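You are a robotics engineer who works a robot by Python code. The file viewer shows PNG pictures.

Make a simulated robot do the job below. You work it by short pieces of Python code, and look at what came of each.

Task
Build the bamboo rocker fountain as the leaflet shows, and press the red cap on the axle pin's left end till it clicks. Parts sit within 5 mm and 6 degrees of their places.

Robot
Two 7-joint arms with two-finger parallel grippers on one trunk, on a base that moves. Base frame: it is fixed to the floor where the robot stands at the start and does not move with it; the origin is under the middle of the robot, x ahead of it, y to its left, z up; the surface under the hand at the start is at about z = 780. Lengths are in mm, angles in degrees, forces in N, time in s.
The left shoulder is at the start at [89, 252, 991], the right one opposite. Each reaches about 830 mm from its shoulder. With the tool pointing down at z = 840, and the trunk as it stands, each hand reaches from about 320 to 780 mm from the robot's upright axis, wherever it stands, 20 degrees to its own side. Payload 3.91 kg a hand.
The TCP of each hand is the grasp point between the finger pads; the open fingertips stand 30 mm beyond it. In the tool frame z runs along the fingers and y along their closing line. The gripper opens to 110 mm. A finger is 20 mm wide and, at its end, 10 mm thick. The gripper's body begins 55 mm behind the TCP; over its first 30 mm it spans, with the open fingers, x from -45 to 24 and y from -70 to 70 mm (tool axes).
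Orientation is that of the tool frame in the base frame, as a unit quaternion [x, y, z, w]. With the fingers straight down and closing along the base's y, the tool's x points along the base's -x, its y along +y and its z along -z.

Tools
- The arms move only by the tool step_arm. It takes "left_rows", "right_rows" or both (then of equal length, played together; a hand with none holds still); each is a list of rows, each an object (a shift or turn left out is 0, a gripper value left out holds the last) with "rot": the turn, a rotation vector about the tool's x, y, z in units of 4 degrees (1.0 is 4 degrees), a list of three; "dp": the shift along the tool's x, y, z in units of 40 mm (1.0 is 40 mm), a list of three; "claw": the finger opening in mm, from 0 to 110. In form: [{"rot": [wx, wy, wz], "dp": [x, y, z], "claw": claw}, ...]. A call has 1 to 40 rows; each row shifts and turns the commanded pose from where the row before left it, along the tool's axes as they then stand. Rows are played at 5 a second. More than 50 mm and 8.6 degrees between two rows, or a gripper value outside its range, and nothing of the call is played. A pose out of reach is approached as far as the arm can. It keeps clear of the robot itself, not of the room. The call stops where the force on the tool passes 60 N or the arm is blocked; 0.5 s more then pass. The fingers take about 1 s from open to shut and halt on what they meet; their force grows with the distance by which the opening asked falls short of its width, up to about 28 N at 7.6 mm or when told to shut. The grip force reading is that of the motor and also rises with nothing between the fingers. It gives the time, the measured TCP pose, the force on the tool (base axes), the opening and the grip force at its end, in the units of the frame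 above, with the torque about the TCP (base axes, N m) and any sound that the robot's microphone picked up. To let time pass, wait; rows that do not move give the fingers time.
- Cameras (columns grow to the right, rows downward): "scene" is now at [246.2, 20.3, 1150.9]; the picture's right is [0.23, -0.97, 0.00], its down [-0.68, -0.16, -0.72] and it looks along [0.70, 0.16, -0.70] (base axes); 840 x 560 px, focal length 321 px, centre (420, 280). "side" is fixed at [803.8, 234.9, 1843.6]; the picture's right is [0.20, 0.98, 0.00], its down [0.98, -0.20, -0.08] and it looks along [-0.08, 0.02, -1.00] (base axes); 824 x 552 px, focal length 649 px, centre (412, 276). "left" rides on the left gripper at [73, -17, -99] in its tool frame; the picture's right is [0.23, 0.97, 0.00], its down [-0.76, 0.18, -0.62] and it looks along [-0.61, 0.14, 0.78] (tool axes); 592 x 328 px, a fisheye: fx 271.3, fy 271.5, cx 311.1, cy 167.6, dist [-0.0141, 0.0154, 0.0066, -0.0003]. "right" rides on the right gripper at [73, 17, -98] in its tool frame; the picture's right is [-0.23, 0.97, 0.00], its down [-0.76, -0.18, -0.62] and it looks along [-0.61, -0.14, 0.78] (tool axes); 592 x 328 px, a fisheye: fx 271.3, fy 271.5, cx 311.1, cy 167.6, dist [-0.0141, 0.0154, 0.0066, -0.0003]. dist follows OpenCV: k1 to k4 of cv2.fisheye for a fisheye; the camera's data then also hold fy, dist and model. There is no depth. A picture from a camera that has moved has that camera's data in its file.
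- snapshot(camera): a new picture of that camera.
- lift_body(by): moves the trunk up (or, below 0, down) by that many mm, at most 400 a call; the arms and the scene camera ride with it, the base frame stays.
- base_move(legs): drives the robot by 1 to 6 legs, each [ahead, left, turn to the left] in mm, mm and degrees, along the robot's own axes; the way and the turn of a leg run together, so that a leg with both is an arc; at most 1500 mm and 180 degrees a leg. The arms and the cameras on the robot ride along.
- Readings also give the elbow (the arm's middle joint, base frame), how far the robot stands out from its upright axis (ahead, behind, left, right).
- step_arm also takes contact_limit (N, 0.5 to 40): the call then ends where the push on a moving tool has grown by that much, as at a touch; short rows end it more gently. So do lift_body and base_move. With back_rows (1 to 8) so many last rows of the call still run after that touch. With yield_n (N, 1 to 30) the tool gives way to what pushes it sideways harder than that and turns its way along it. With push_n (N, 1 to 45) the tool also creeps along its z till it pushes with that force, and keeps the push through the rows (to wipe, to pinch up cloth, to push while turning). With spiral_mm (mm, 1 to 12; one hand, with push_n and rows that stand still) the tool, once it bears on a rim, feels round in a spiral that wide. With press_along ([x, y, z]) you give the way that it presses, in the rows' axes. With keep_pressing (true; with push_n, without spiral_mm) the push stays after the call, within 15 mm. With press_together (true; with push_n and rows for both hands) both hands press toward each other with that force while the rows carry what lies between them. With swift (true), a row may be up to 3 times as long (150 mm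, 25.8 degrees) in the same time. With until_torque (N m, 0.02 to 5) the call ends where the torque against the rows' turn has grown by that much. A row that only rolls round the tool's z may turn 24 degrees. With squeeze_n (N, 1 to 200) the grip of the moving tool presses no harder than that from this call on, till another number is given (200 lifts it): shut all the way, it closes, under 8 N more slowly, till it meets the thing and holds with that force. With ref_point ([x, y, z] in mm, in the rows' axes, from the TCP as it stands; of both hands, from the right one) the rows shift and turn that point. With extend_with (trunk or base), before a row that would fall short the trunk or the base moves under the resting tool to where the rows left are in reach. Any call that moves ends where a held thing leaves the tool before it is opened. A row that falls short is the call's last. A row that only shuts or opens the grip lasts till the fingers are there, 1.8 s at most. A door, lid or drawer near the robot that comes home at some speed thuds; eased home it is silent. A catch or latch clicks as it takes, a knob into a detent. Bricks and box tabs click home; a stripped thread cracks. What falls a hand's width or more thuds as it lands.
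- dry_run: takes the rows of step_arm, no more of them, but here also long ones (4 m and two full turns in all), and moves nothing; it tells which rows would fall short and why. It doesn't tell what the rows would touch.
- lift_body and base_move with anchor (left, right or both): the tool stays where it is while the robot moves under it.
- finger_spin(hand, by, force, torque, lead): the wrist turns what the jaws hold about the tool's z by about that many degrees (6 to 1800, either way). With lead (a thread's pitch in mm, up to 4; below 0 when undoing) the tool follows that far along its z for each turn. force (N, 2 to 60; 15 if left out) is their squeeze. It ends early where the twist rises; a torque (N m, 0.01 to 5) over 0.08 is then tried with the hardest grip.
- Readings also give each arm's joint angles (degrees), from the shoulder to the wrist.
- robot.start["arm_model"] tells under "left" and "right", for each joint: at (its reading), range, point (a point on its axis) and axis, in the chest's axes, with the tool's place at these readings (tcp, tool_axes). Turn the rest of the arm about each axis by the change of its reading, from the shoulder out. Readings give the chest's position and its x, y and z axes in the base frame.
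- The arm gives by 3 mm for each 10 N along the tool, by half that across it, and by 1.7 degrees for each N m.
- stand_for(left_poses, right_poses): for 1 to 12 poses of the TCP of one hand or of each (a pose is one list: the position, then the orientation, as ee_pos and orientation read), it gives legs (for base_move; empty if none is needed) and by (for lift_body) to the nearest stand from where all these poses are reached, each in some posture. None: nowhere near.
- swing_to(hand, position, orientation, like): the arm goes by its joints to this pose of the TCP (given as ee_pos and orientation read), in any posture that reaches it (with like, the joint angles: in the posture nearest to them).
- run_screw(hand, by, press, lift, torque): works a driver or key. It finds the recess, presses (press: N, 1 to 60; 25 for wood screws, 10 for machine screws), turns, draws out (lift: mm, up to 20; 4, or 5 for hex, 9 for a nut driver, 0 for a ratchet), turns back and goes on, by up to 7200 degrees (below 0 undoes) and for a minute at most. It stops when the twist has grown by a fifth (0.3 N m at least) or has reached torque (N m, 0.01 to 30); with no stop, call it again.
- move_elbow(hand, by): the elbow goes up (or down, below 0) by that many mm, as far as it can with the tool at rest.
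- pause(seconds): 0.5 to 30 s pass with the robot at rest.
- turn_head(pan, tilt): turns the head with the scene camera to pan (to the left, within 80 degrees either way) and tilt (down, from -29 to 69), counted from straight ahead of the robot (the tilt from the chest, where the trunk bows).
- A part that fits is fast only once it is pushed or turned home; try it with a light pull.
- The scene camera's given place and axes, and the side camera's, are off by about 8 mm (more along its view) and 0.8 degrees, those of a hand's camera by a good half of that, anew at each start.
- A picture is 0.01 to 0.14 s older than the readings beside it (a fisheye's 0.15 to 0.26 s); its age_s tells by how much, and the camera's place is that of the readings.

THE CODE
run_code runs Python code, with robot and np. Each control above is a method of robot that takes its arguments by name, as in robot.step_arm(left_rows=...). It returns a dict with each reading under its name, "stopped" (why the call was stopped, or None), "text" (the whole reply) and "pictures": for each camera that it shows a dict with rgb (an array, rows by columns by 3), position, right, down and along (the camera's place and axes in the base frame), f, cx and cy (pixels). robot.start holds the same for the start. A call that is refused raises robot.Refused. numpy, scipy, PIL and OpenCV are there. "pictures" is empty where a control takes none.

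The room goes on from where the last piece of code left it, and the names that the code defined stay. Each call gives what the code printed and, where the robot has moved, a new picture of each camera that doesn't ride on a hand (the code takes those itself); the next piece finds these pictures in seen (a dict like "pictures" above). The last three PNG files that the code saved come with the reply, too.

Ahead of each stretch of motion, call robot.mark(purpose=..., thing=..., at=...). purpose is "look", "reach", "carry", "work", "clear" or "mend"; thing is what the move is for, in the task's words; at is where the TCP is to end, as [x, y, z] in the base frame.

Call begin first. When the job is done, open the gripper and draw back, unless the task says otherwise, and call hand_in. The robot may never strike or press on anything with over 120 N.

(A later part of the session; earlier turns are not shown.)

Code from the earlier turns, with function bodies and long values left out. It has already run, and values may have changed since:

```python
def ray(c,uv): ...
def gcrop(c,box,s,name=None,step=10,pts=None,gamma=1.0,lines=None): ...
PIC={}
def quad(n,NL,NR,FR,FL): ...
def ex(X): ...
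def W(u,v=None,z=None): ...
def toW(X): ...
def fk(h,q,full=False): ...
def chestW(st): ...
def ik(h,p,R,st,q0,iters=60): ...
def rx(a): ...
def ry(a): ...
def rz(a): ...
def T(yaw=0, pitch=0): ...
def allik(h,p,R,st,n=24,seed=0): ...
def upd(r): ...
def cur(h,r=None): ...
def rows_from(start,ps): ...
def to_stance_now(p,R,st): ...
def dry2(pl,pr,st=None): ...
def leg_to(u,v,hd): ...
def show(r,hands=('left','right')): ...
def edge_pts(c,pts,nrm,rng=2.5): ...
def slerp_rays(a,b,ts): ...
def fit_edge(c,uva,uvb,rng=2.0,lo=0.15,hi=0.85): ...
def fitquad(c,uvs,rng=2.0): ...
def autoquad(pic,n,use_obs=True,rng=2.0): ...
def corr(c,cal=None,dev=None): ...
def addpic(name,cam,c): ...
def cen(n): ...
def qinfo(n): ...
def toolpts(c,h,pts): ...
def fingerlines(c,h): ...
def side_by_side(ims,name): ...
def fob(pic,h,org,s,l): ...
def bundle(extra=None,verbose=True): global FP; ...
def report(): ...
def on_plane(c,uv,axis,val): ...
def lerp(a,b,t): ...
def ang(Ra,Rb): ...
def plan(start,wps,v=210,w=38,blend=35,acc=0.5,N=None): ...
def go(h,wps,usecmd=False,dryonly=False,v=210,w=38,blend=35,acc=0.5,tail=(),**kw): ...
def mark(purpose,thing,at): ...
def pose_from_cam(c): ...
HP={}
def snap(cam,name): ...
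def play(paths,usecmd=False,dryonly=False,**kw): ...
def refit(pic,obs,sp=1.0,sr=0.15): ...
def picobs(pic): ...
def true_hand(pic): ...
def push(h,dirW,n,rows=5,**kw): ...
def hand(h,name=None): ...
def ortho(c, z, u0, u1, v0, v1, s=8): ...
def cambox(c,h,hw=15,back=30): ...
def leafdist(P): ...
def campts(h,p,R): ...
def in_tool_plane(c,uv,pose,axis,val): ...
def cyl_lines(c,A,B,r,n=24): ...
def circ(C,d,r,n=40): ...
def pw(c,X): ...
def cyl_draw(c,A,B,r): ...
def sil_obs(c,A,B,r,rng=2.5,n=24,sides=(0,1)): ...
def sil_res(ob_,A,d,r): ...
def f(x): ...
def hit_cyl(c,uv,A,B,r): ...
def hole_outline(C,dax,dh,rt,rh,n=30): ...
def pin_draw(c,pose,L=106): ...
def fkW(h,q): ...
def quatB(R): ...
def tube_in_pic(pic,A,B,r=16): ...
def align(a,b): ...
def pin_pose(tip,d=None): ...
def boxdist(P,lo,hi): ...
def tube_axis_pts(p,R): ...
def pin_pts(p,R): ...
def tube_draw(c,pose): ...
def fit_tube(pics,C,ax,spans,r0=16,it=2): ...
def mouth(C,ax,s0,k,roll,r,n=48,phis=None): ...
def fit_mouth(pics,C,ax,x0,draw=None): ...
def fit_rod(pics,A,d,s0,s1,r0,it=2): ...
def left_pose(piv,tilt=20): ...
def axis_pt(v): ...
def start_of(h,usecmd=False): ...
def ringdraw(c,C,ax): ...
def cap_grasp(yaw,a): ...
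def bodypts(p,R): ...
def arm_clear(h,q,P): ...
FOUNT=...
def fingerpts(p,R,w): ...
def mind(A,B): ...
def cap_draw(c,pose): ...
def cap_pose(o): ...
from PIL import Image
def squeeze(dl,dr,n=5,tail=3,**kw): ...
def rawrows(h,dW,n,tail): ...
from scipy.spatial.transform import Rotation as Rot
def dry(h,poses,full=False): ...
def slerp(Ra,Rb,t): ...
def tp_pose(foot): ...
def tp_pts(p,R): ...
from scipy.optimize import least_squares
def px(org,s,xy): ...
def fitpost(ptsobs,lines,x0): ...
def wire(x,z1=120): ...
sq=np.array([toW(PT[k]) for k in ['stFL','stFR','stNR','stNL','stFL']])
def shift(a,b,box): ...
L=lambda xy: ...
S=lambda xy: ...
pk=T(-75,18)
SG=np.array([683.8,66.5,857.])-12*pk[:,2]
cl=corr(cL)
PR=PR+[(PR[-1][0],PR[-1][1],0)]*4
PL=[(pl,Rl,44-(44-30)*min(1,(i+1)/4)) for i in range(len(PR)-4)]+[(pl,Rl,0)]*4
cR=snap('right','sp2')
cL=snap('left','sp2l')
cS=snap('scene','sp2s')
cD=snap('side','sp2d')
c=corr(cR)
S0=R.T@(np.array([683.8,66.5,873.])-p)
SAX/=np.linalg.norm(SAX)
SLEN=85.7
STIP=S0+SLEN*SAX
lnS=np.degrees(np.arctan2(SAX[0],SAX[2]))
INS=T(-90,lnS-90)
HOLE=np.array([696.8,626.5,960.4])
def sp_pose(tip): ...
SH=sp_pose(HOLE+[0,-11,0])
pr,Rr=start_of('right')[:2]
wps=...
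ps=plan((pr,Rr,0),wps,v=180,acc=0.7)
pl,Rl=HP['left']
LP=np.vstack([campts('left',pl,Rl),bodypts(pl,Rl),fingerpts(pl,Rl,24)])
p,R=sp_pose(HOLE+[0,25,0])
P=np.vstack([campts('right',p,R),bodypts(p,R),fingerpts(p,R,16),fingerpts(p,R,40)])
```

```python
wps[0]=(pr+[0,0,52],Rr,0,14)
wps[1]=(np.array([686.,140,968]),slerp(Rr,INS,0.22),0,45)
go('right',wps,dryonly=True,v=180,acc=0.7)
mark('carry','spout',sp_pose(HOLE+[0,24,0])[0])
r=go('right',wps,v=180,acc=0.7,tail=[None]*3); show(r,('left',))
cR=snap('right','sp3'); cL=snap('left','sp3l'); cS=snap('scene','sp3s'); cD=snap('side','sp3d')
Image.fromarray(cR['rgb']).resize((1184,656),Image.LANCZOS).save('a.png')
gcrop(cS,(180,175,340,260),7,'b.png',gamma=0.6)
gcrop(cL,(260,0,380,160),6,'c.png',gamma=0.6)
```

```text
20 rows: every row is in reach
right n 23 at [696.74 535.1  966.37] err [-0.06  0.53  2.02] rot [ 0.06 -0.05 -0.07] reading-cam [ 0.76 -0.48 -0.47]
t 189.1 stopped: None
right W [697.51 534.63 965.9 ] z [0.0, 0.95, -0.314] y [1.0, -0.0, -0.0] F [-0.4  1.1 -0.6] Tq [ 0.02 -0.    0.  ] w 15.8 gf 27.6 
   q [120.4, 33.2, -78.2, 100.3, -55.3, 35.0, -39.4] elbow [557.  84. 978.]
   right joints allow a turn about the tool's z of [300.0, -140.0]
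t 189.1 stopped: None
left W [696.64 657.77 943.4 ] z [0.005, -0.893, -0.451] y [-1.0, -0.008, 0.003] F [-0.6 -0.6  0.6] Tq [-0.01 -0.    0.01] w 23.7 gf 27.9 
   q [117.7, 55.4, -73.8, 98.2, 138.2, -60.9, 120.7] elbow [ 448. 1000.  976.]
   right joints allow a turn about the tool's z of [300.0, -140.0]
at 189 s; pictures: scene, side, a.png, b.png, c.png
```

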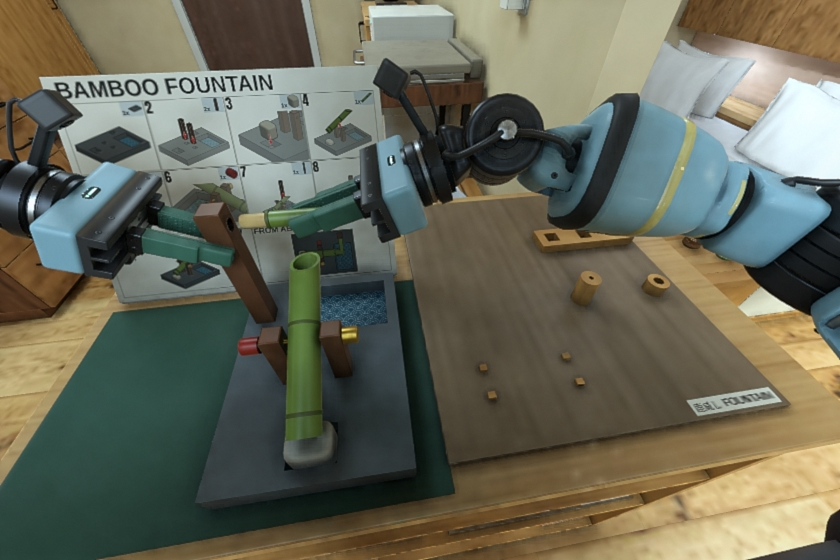

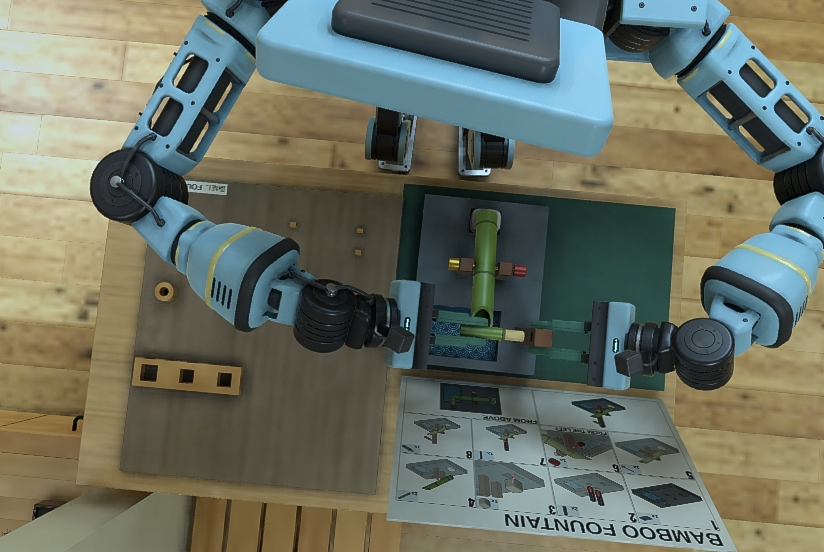

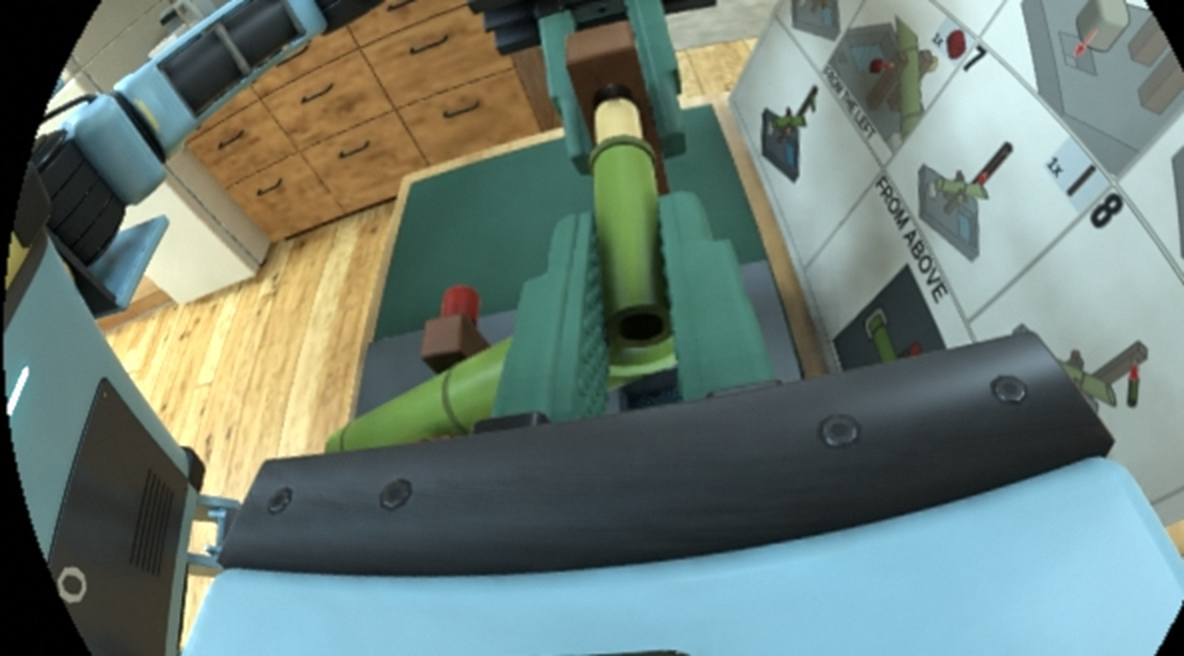

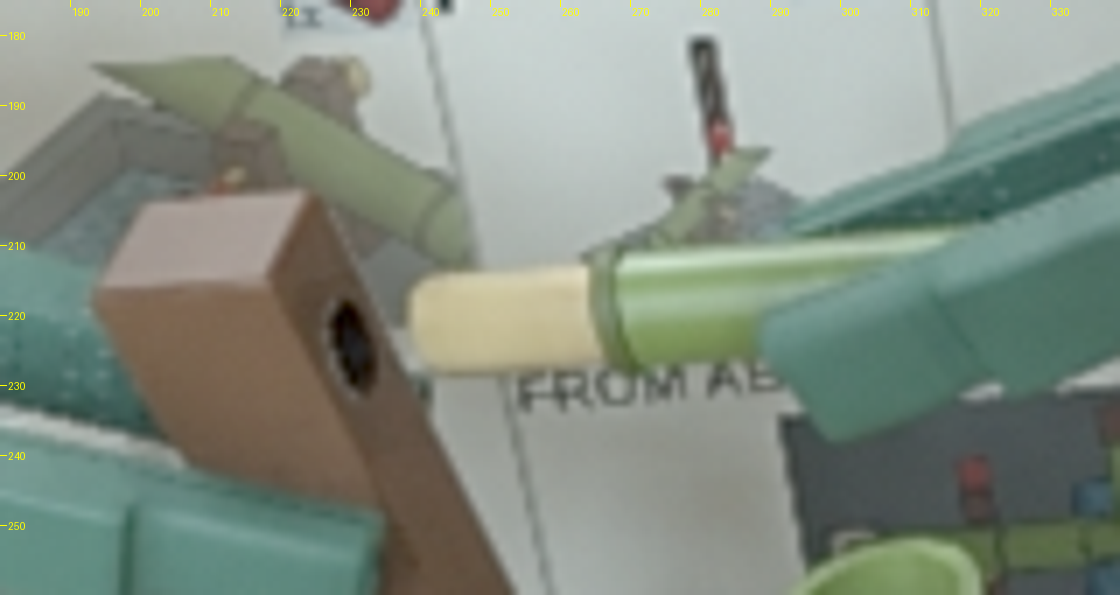

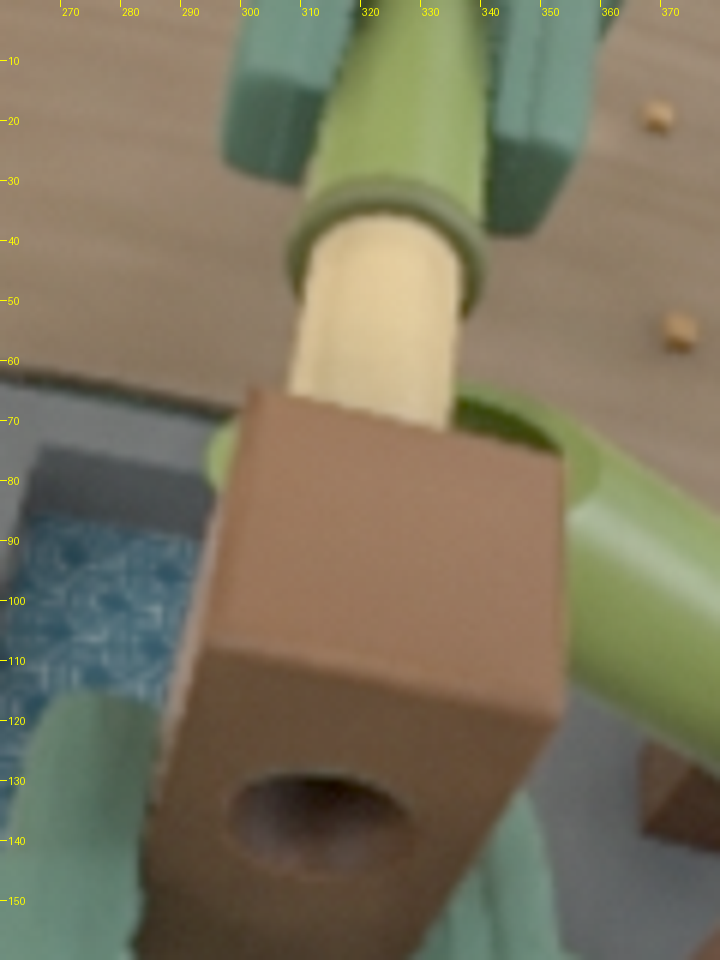

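```python
gcrop(cS,(188,195,298,240),11,'a.png',gamma=0.6)
gcrop(cR,(270,5,345,100),12,'b.png',gamma=0.6)
gcrop(cD,(455,315,560,355),11,'c.png',gamma=0.6)
```

```text
at 189 s; pictures: a.png, b.png, c.png
```

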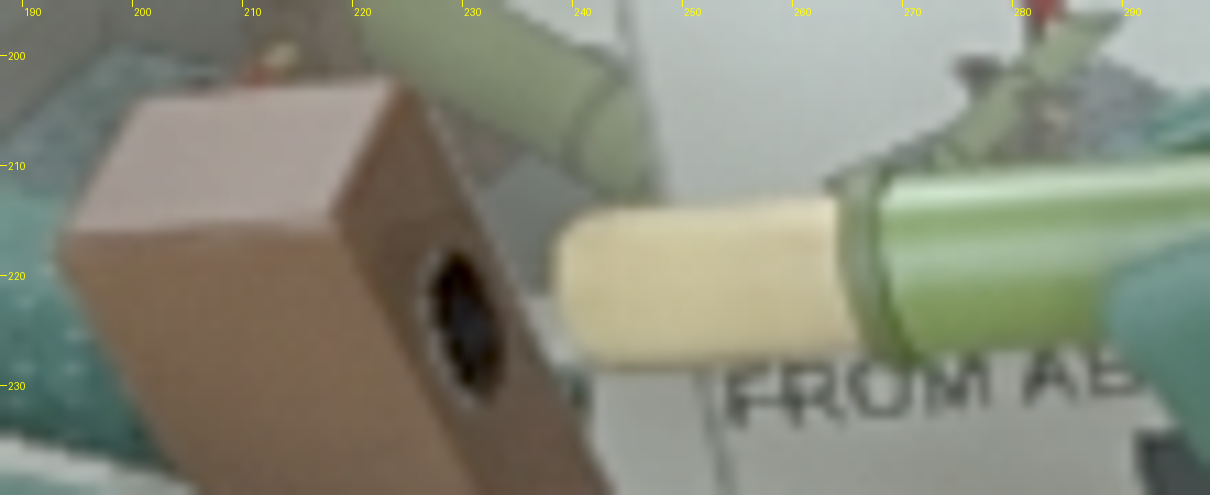

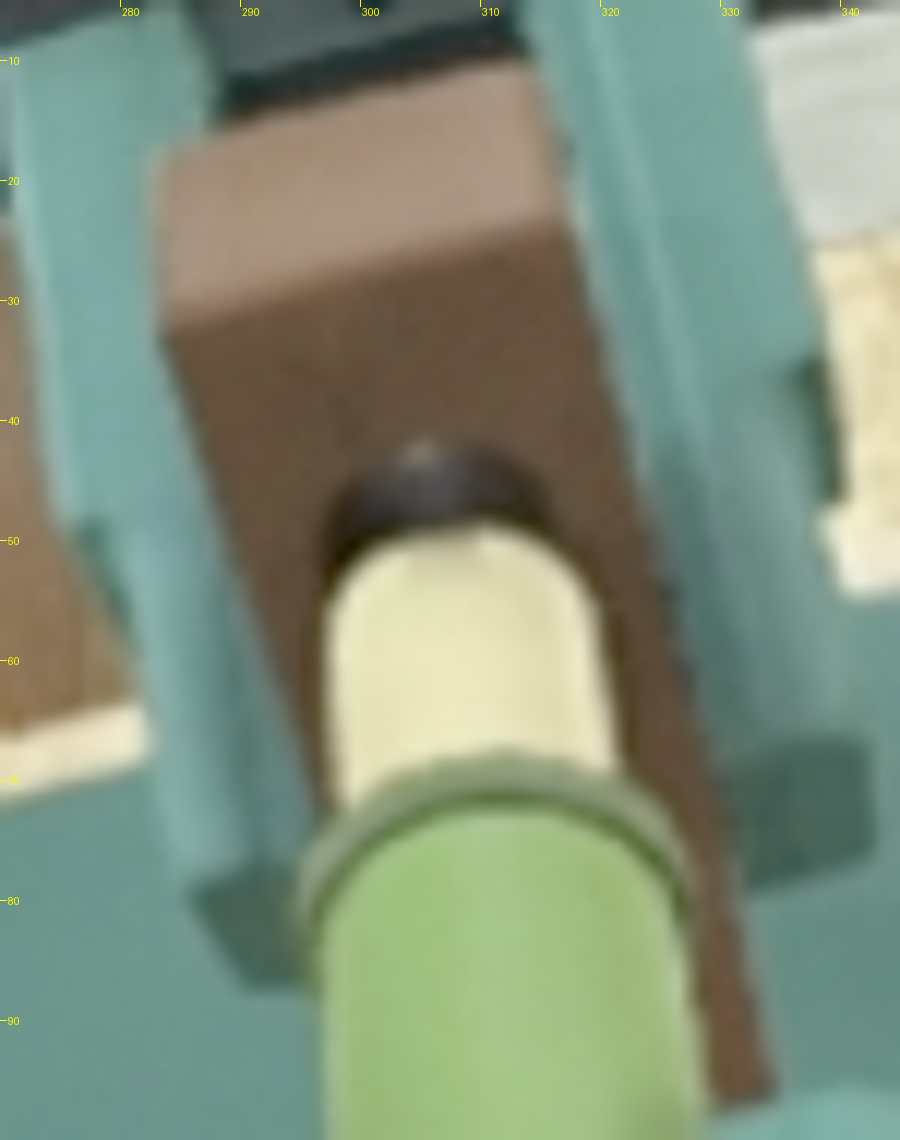

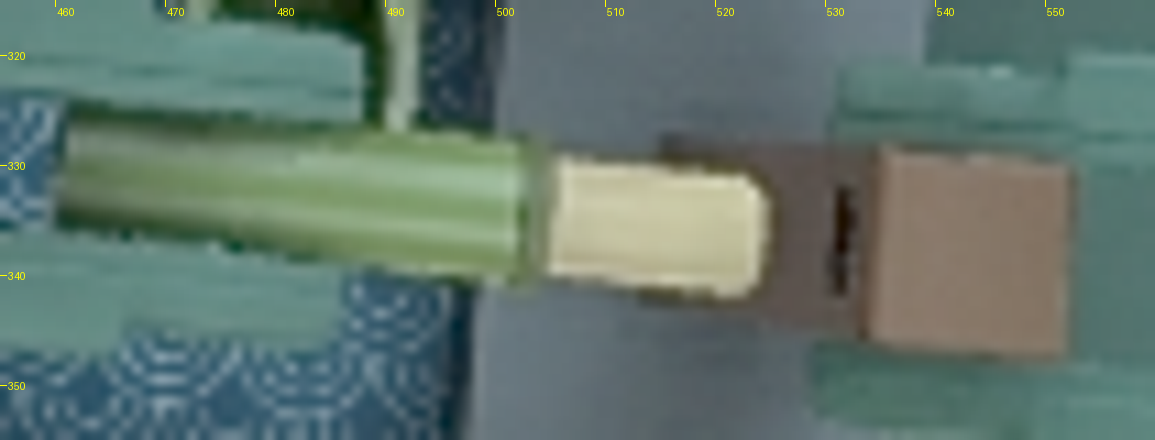

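```python
def camdev(c,d):
    c2=dict(c); Rm=Rot.from_rotvec(np.radians(d[3:6])).as_matrix()
    c2['position']=np.array(c['position'])+d[:3]
    for k in('right','down','along'): c2[k]=Rm@np.array(c[k])
    return c2
def silres(c,A,D,r,uv):
    o=toW(c['position']); d=toW(np.array(c['position'])+ray(c,uv))-o; d/=np.linalg.norm(d)
    n=np.cross(d,D); n/=np.linalg.norm(n); dist=abs((A-o)@n)
    return (dist-r)*c['f']/np.linalg.norm(A-o)
print(np.shape(ray(corr(cS),np.array([200.,200]))))
def fitsp(data,x0=None,verbose=True):
    cams=[corr(d['pic']) for d in data]
    def f(x):
        top=x[:3]; M=Rot.from_rotvec(np.radians(x[3:6])).as_matrix(); hz=x[6]
        A=np.array([x[7],615,x[8]]); D=np.array([x[9]/57.3,1,x[10]/57.3]); D/=np.linalg.norm(D); h=x[13]
        C={'FL':(h,h,0),'FR':(h,-h,0),'NL':(-h,h,0),'NR':(-h,-h,0),'HR':(0,-h,-hz),'HL':(0,h,-hz)}
        res=[]
        for i,d in enumerate(data):
            dv=x[14+6*i:20+6*i]; c=camdev(cams[i],dv); P=lambda xy: px(d['org'],d['s'],xy)
            for k,xy in d['post'].items(): res+=list((pw(c,top+M@np.array(C[k]))[0]-P(xy))/0.4)
            for xy in d.get('ten',[]): res.append(silres(c,A,D,x[11],P(xy))/0.3)
            for xy in d.get('body',[]): res.append(silres(c,A,D,x[12],P(xy))/0.4)
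            for X,uv in d.get('fix',[]): res+=list((pw(c,X)[0]-uv)/0.4)
            res+=list(dv[:3]/1.0)+list(dv[3:]/0.15)
        foot=top+M@np.array([0,0,-(top[2]-800)]); res+=[(foot[0]-696.3)/0.3,(foot[1]-638.3)/0.3,x[5]/0.7]
        return np.array(res)
    if x0 is None: x0=np.r_[696.8,638.3,979,0,0,0,18.6,696.8,962,0,0,7,8.3,11.8,np.zeros(6*len(data))]
    s=least_squares(f,x0); x=s.x
    M=Rot.from_rotvec(np.radians(x[3:6])).as_matrix(); HR=x[:3]+M@np.array([0,-x[13],-x[6]])
    D=np.array([x[9]/57.3,1,x[10]/57.3]); at=np.array([x[7],615,x[8]])+D*(HR[1]-615)
    cov=np.linalg.inv(s.jac.T@s.jac)
    print('post top',x[:3],'rot',x[3:6],'hz',x[6],'half',x[13]); print('hole',HR,'spout line at face',at,'dir',x[9:11],'r',x[11:13],'need',HR-at,'rms',np.sqrt(np.mean(s.fun**2)),'sd dir',np.sqrt(np.diag(cov))[9:11])
    return x,HR,at,[camdev(cams[i],x[14+6*i:20+6*i]) for i in range(len(data))],s.fun
data=[dict(pic=cS,org=(188,195),s=11,post={'FL':(138,100),'FR':(402,77),'NR':(333,228),'NL':(57,238),'HR':(466,324)},ten=[(610,208),(830,198),(620,368),(850,355)],body=[(900,177),(1200,157),(940,356),(1100,347)]),
 dict(pic=cR,org=(270,5),s=12,post={'NL':(152,148),'FL':(528,55),'FR':(570,226),'NR':(164,328)},ten=[(327,650),(342,800),(603,630),(622,765)],body=[(320,960),(328,1130),(690,950),(706,1100)]),
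 dict(pic=cL,org=(260,0),s=6,post={'FL':(202,645),'FR':(249,386),'NR':(564,454),'NL':(564,721),'HL':(321,822)},ten=[(306,280),(289,385),(461,290),(451,420)]),
 dict(pic=cD,org=(455,315),s=11,post={'NR':(880,145),'NL':(1075,163),'FL':(1066,358),'FR':(865,342),'HR':(843,241)},ten=[(570,157),(730,170),(560,275),(730,297)])]
x,HR,at,cams,fun=fitsp(data); print(np.round(fun,1))
p,R=HP['right']; print('model tip',p+R@STIP,R@SAX)
```

```text
(3,)
post top [696.8  638.96 979.18] rot [-0.22  0.15  0.67] hz 18.737150094704187 half 11.753335025459362
hole [696.89 627.14 960.48] spout line at face [697.56 627.14 962.36] dir [0.36 0.77] r [7.27 8.65] need [-0.67  0.   -1.88] rms 0.7612908353388161 sd dir [0.28 0.57]
[-0.3 -0.   1.5  0.   0.9 -1.3 -1.6  2.2 -0.6 -0.8  0.3 -0.7 -0.1  0.6 -0.3 -0.2 -1.  -0.6 -0.4  0.2  0.2  0.  -0.   0.4  0.6  1.3  1.2  1.1  1.1 -1.4 -1.5
 -1.2  0.8 -0.6  1.3  0.   0.2  0.5  1.2 -0.7  0.3  0.2  0.2 -0.3  0.3 -0.5  0.5 -1.1 -0.4  0.   0.3  1.9 -0.5 -1.4  1.1  1.2 -0.  -1.4 -0.4 -0.1 -0.4 -0.2
 -0.3  0.6 -0.2  0.2  0.3  0.3  0.2  0.1 -1.   0.3  0.3  0.   0.2 -0.2 -0.2  1.   0.   1.1  0.2  0.1 -0.1  0.2 -0.3 -0.2  0.1 -0.1  1. ]
model tip [696.84 616.03 962.5 ] [0. 1. 0.]
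at 189 s; pictures: none, as the robot has not moved
```

```python
p,R=start_of('right')[:2]; P5=HP['right'][0].copy()
tip=p+R@STIP; R2=rz(0.5)@R
tip2=tip+np.array([-0.55,8,-1.85]); p2=tip2-R2@STIP
r=go('right',[(p2,R2,0)],v=20,acc=0.3,tail=[None]*3)
print(HP['right'][0]+HP['right'][1]@STIP, tip)
cR=snap('right','sp4'); cL=snap('left','sp4l'); cS=snap('scene','sp4s'); cD=snap('side','sp4d')
gcrop(cS,(188,195,298,240),11,'a.png',gamma=0.6)
gcrop(cR,(270,5,345,100),12,'b.png',gamma=0.6)
gcrop(cL,(260,0,380,160),6,'c.png',gamma=0.6)
```

```text
right n 7 at [697.26 542.91 965.47] err [ 0.36 -0.19  0.95] rot [-0.01  0.   -0.1 ] reading-cam [ 0.61 -0.73  0.53]
t 190.6 stopped: None
right W [697.87 542.18 966.  ] z [-0.005, 0.949, -0.314] y [1.0, 0.005, 0.0] F [-0.3 -0.1  0.6] Tq [-0.04  0.01  0.02] w 15.8 gf 27.9 
   q [120.2, 31.8, -78.2, 99.2, -55.4, 35.2, -39.7] elbow [559.  89. 978.]
   right joints allow a turn about the tool's z of [300.0, -140.0]
[696.79 623.84 961.59] [696.84 616.03 962.5 ]
at 191 s; pictures: scene, side, a.png, b.png, c.png
```

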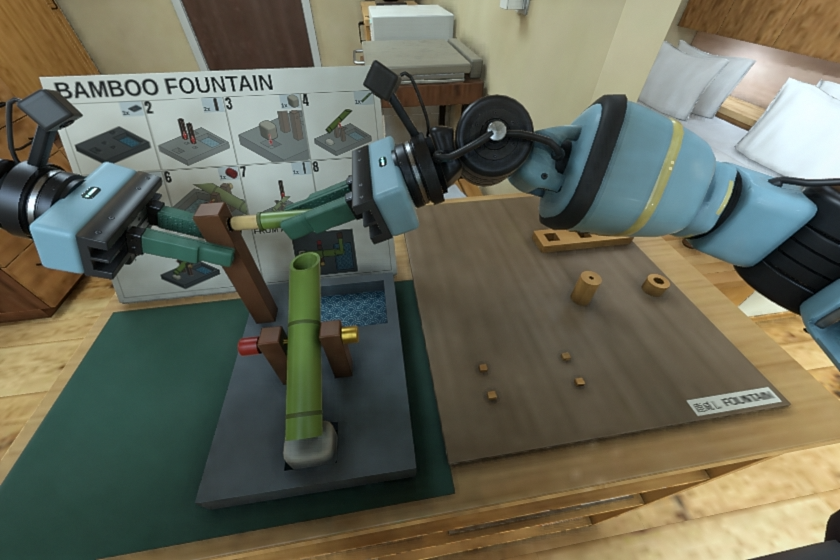

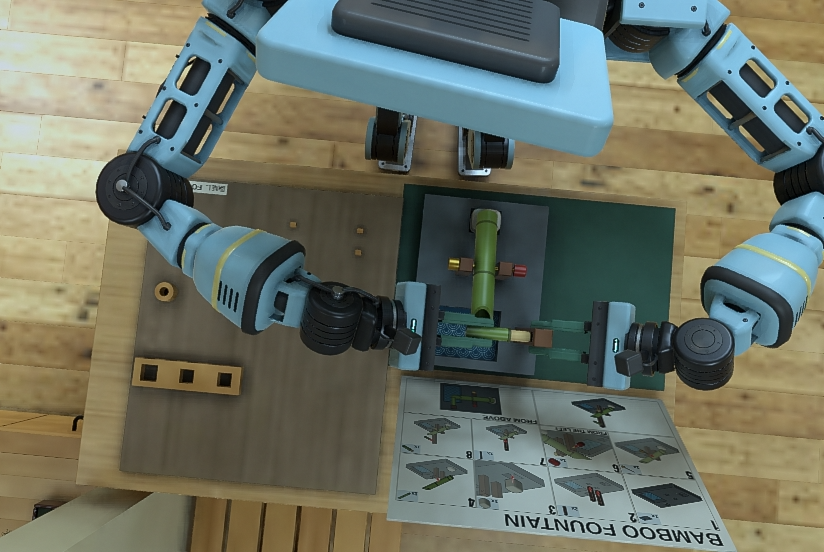

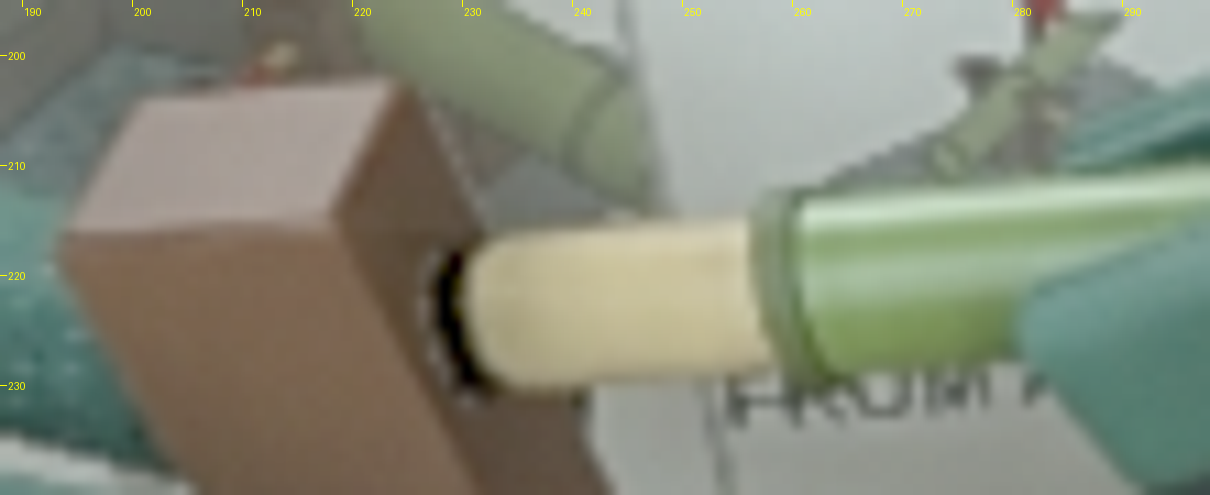

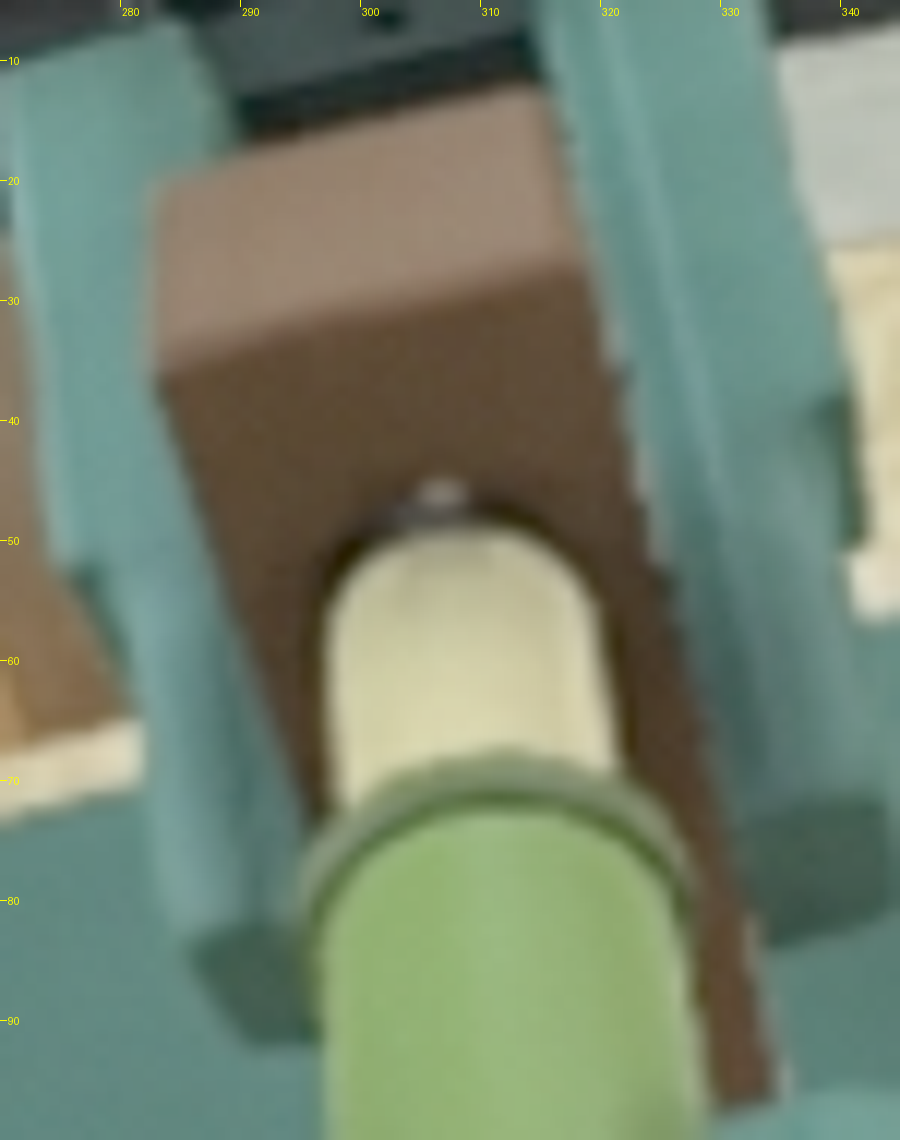

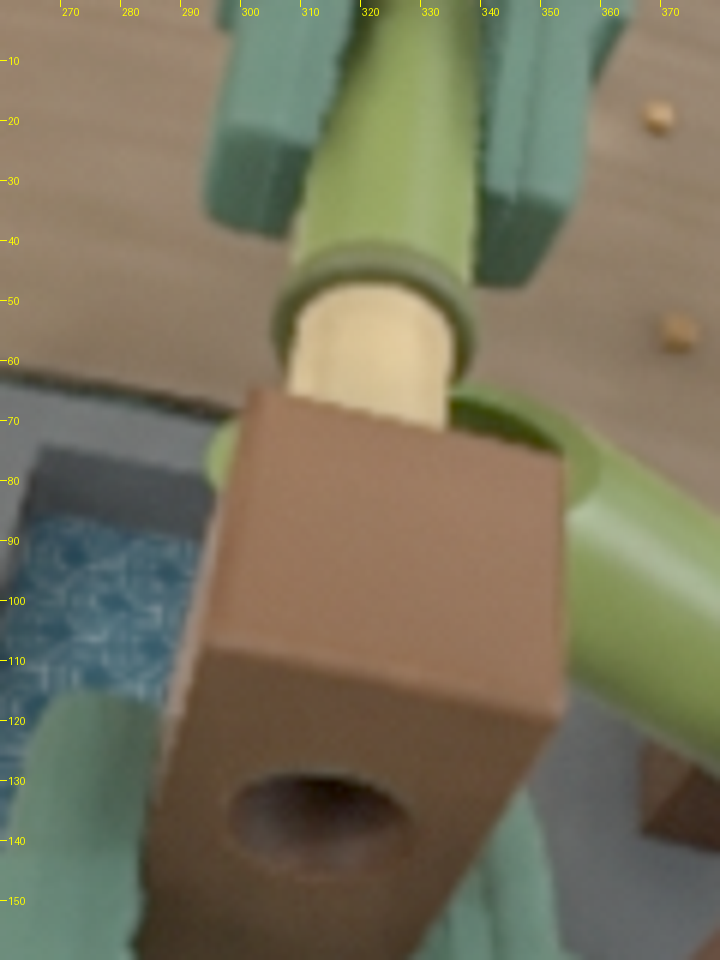

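```python
data2=[dict(pic=cS,org=(188,195),s=11,post={'FL':(138,100),'FR':(402,77),'NR':(333,228),'NL':(57,238),'HR':(466,324)},ten=[(530,231),(740,218),(545,392),(765,373)],body=[(820,197),(1150,171),(860,376),(1000,365)]),
 dict(pic=cR,org=(270,5),s=12,post={'NL':(150,182),'FL':(540,80),'FR':(586,262),'NR':(158,370)},ten=[(327,650),(342,800),(603,630),(622,765)],body=[(320,960),(328,1130),(690,950),(706,1100)]),
 dict(pic=cL,org=(260,0),s=6,post={'FL':(202,645),'FR':(249,386),'NR':(564,454),'NL':(564,721),'HL':(321,822)},ten=[(294,345),(288,388),(453,360),(448,422)])]
x2,HR2,at2,cams2,fun=fitsp(data2)
xx,HR1,at1,_,_=fitsp(data[:3])
def autoedge(pic,x,y0,y1):
    g=pic['rgb'][y0:y1,x].astype(float); s=g[:,0]-g[:,2]; return np.round(s)
for pic in (PIC['sp3s'],cS): print([autoedge(pic,xc,210,234).tolist() for xc in ((248,) if pic is not cS else (240,248))])
print(np.round(PIC['sp3s']['rgb'][214:234,226:235].mean(2)))
```

```text
post top [696.79 638.96 979.49] rot [-0.22  0.14  0.7 ] hz 18.69813624943778 half 11.74098993833789
hole [696.89 627.15 960.84] spout line at face [697.3  627.15 960.87] dir [0.05 0.14] r [7.25 8.64] need [-0.41  0.   -0.03] rms 0.7939636367955019 sd dir [0.31 0.58]
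post top [696.89 639.   979.26] rot [-0.23  0.18  0.61] hz 18.70738017299643 half 11.726328869161048
hole [696.96 627.2  960.6 ] spout line at face [697.63 627.2  962.47] dir [0.36 0.77] r [7.24 8.65] need [-0.68  0.   -1.87] rms 0.8270819304087307 sd dir [0.28 0.57]
[[1.0, 1.0, 6.0, 20.0, 38.0, 51.0, 58.0, 60.0, 61.0, 60.0, 59.0, 59.0, 59.0, 58.0, 57.0, 55.0, 49.0, 37.0, 22.0, 11.0, 6.0, 6.0, 5.0, 4.0]]
[[5.0, 2.0, 0.0, 0.0, 7.0, 22.0, 39.0, 51.0, 55.0, 56.0, 56.0, 55.0, 54.0, 54.0, 54.0, 53.0, 51.0, 48.0, 44.0, 36.0, 24.0, 15.0, 12.0, 13.0], [0.0, 1.0, 2.0, 5.0, 15.0, 30.0, 45.0, 53.0, 59.0, 59.0, 58.0, 57.0, 58.0, 58.0, 58.0, 57.0, 55.0, 50.0, 41.0, 25.0, 13.0, 6.0, 5.0, 6.0]]
[[40. 36. 35. 32. 35. 54. 67. 66. 64.]
 [34. 34. 35. 36. 32. 42. 66. 65. 64.]
 [34. 35. 37. 35. 37. 39. 56. 64. 64.]
 [33. 39. 30. 27. 34. 35. 43. 67. 64.]
 [37. 48. 20.  5. 15. 31. 40. 59. 64.]
 [41. 34.  7.  1.  3. 21. 36. 47. 70.]
 [41. 16.  0.  1.  1.  8. 28. 42. 63.]
 [35.  9.  1.  2.  2.  5. 24. 39. 49.]
 [49. 19.  2.  6.  5.  3. 15. 36. 48.]
 [49. 18.  1.  6.  6.  7.  8. 27. 39.]
 [41. 23.  4.  6.  8. 10. 11. 22. 39.]
 [39. 47. 17.  6. 10. 10.  9. 18. 39.]
 [39. 53. 19.  2.  8.  8.  5. 14. 38.]
 [37. 54. 29.  4.  4.  5.  3. 13. 38.]
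 [37. 42. 46. 17.  1.  5.  7. 17. 41.]
 [37. 38. 46. 23.  3.  9. 10. 20. 38.]
 [42. 35. 40. 41. 27. 15. 16. 32. 40.]
 [51. 35. 35. 43. 52. 33. 26. 38. 41.]
 [55. 42. 34. 38. 42. 40. 38. 39. 39.]
 [56. 53. 36. 34. 36. 37. 38. 38. 38.]]
at 191 s; pictures: none, as the robot has not moved
```

```python
p,R=start_of('right')[:2]; P6=HP['right'][0].copy()
d=np.array([-0.006,1,0.0])
mark('carry','spout',p+np.array([-0.4,0,-0.25])+28*d)
r=go('right',[(p+np.array([-0.4,1.5,-0.25]),R,0,0.5),(p+np.array([-0.4,0,-0.25])+32*d,R,0)],v=16,acc=0.3,contact_limit=6,tail=[None]*3)
show(r,('left',)); print(HP['right'][0]-P6, r['text'][-300:])
cR=snap('right','sp5'); cL=snap('left','sp5l'); cS=snap('scene','sp5s'); cD=snap('side','sp5d')
gcrop(cS,(188,195,298,240),11,'a.png',gamma=0.6)
gcrop(cR,(270,25,345,120),10,'b.png',gamma=0.6)
gcrop(cL,(260,0,380,160),6,'c.png',gamma=0.6)
```

```text
right n 15 at [696.39 572.52 964.16] err [-0.28 -2.39 -1.07] rot [-0.04 -0.01  0.01] reading-cam [ 0.56 -0.88  0.04]
t 193.8 stopped: None
right W [696.94 571.64 964.2 ] z [-0.005, 0.949, -0.314] y [1.0, 0.005, 0.0] F [-0.7 -4.2 -0.6] Tq [ 0.    0.   -0.01] w 15.8 gf 27.9 
   q [121.3, 27.3, -79.7, 96.9, -57.4, 33.2, -37.3] elbow [572. 112. 979.]
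   right joints allow a turn about the tool's z of [300.0, -140.0]
t 193.8 stopped: None
left W [697.23 658.58 943.2 ] z [0.002, -0.894, -0.447] y [-1.0, -0.004, 0.004] F [-0.1  2.8 -0.3] Tq [-0.14  0.03  0.04] w 23.7 gf 27.8 
   q [117.5, 55.6, -73.6, 98.1, 138.4, -60.8, 120.5] elbow [ 444. 1001.  978.]
   right joints allow a turn about the tool's z of [300.0, -140.0]
[-0.88 29.61 -1.32]  -140.0]
trunk travel left (down, up): [-258.0, 256.0]
robot x, y, heading: [300.9, 411.6, -15.7]
stands out: [599.0, 321.0, 584.0, 447.0]
chest position: [367.0, 390.9, 1011.4]
chest axes: [[0.7814, -0.2178, -0.5849], [0.2686, 0.9633, 0.0001], [0.5633, -0.1571, 0.8111]]
head pan, tilt: [-9.9, 46.1]
at 194 s; pictures: scene, side, a.png, b.png, c.png
```

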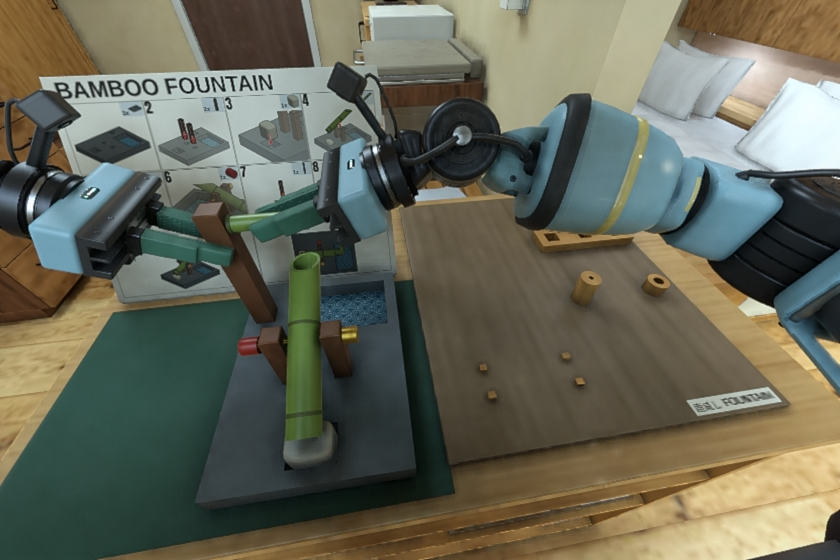

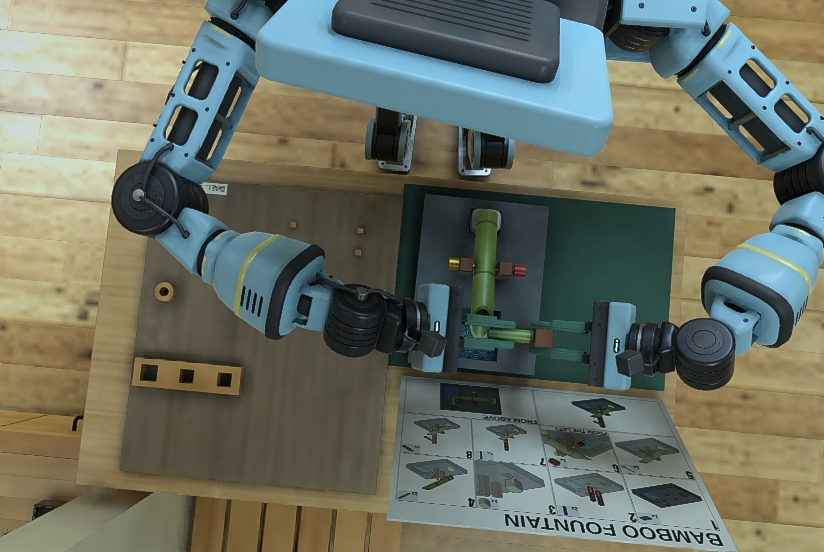

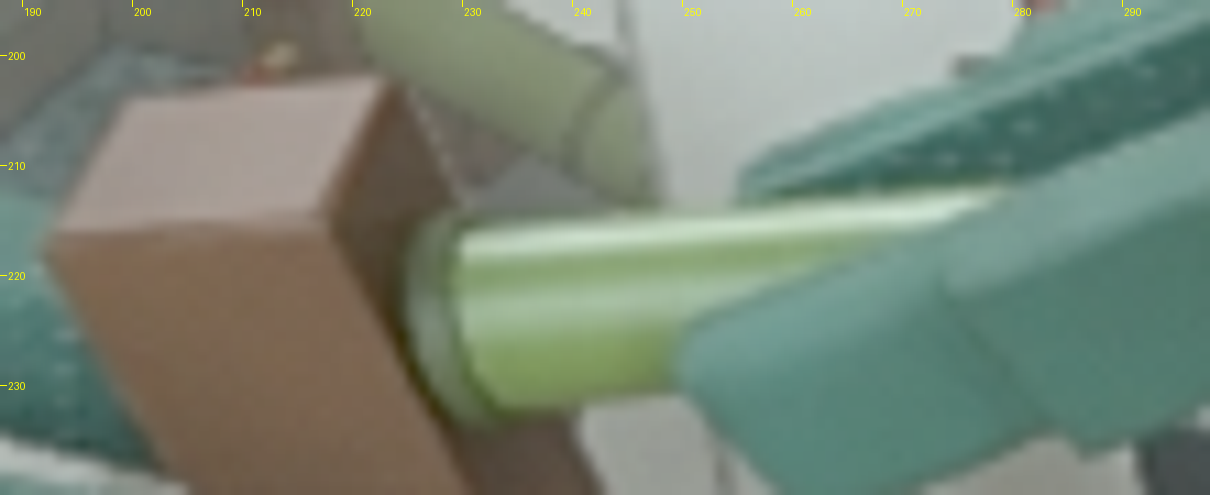

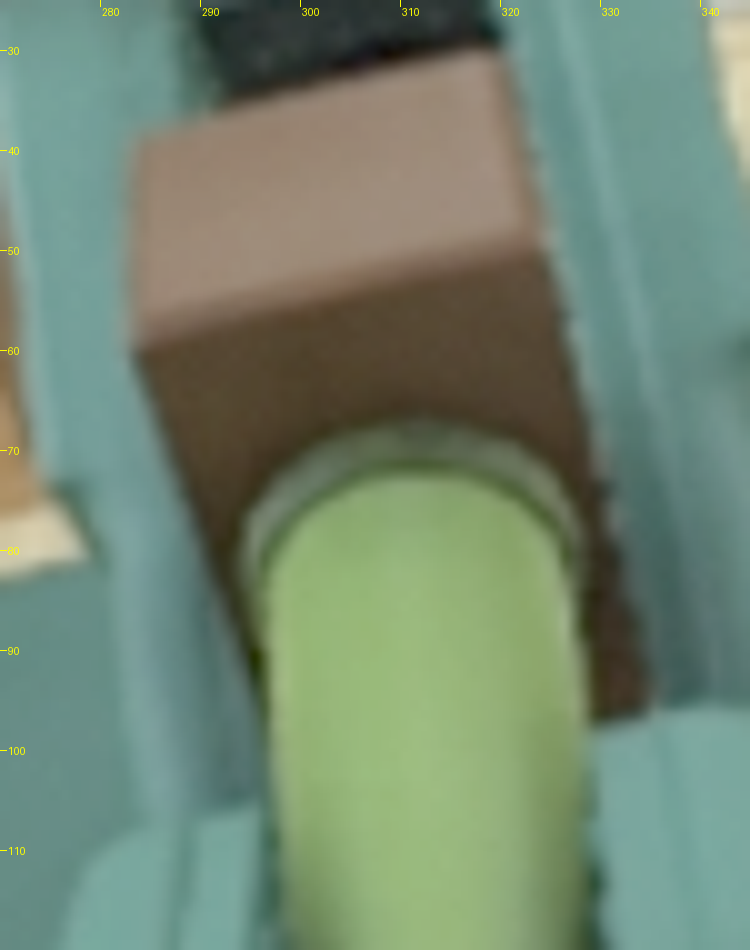

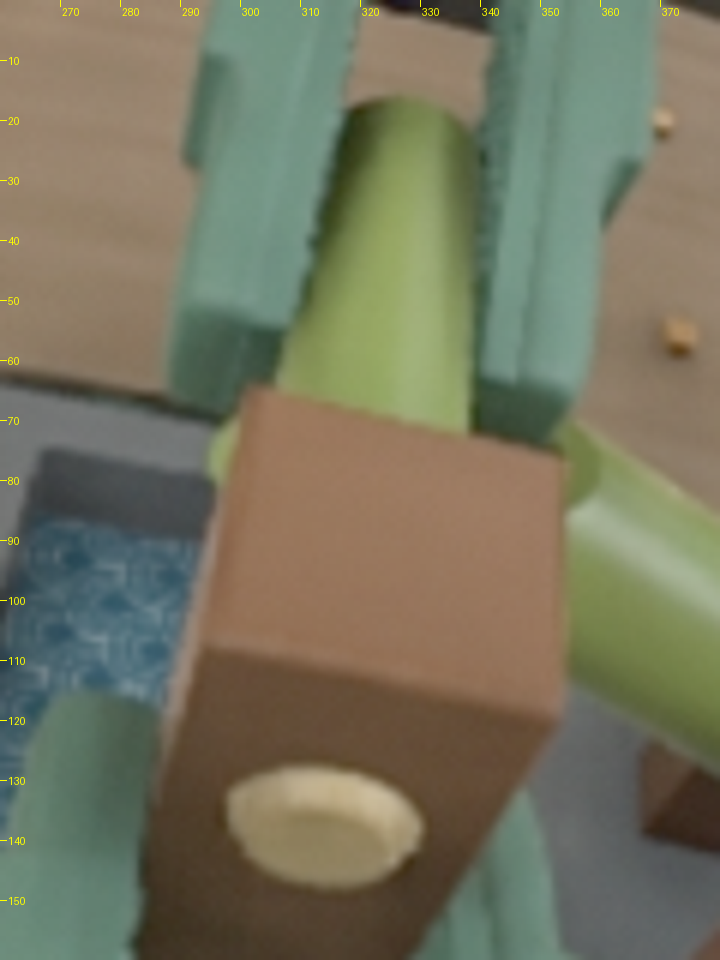

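```python
mark('work','spout',HP['right'][0])
r=robot.step_arm(left_rows=rawrows('left',[0,-4.2,0],3,3),right_rows=rawrows('right',[0,3.0,0],3,3)); upd(r); show(r); print(r['left_mean force'],r['right_mean force'],'heard' in r['text'])
cS=snap('scene','sp6s'); cL=snap('left','sp6l')
gcrop(cS,(188,195,298,240),11,'a.png',gamma=0.6)
gcrop(cL,(260,0,380,160),6,'c.png',gamma=0.6)
```

```text
t 195.1 stopped: None
left W [697.74 658.64 943.4 ] z [0.003, -0.894, -0.448] y [-1.0, -0.007, 0.007] F [-0.  12.6 -0.5] Tq [-0.17  0.05 -0.02] w 23.7 gf 28.2 
   q [117.5, 55.5, -73.6, 98.1, 138.3, -60.9, 120.7] elbow [446. 999. 980.]
right W [697.85 571.4  965.5 ] z [-0.005, 0.948, -0.317] y [1.0, 0.006, 0.002] F [ -0.1 -12.9   0.8] Tq [-0.03 -0.03  0.04] w 15.8 gf 27.9 
   q [121.5, 27.3, -79.8, 96.8, -57.5, 33.2, -37.1] elbow [568. 113. 983.]
   left joints allow a turn about the tool's z of [310.0, -70.0]
   right joints allow a turn about the tool's z of [300.0, -140.0]
[3.87, 11.8, -0.17] [-4.46, -12.0, 0.45] False
at 195 s; pictures: scene, side, a.png, c.png
```

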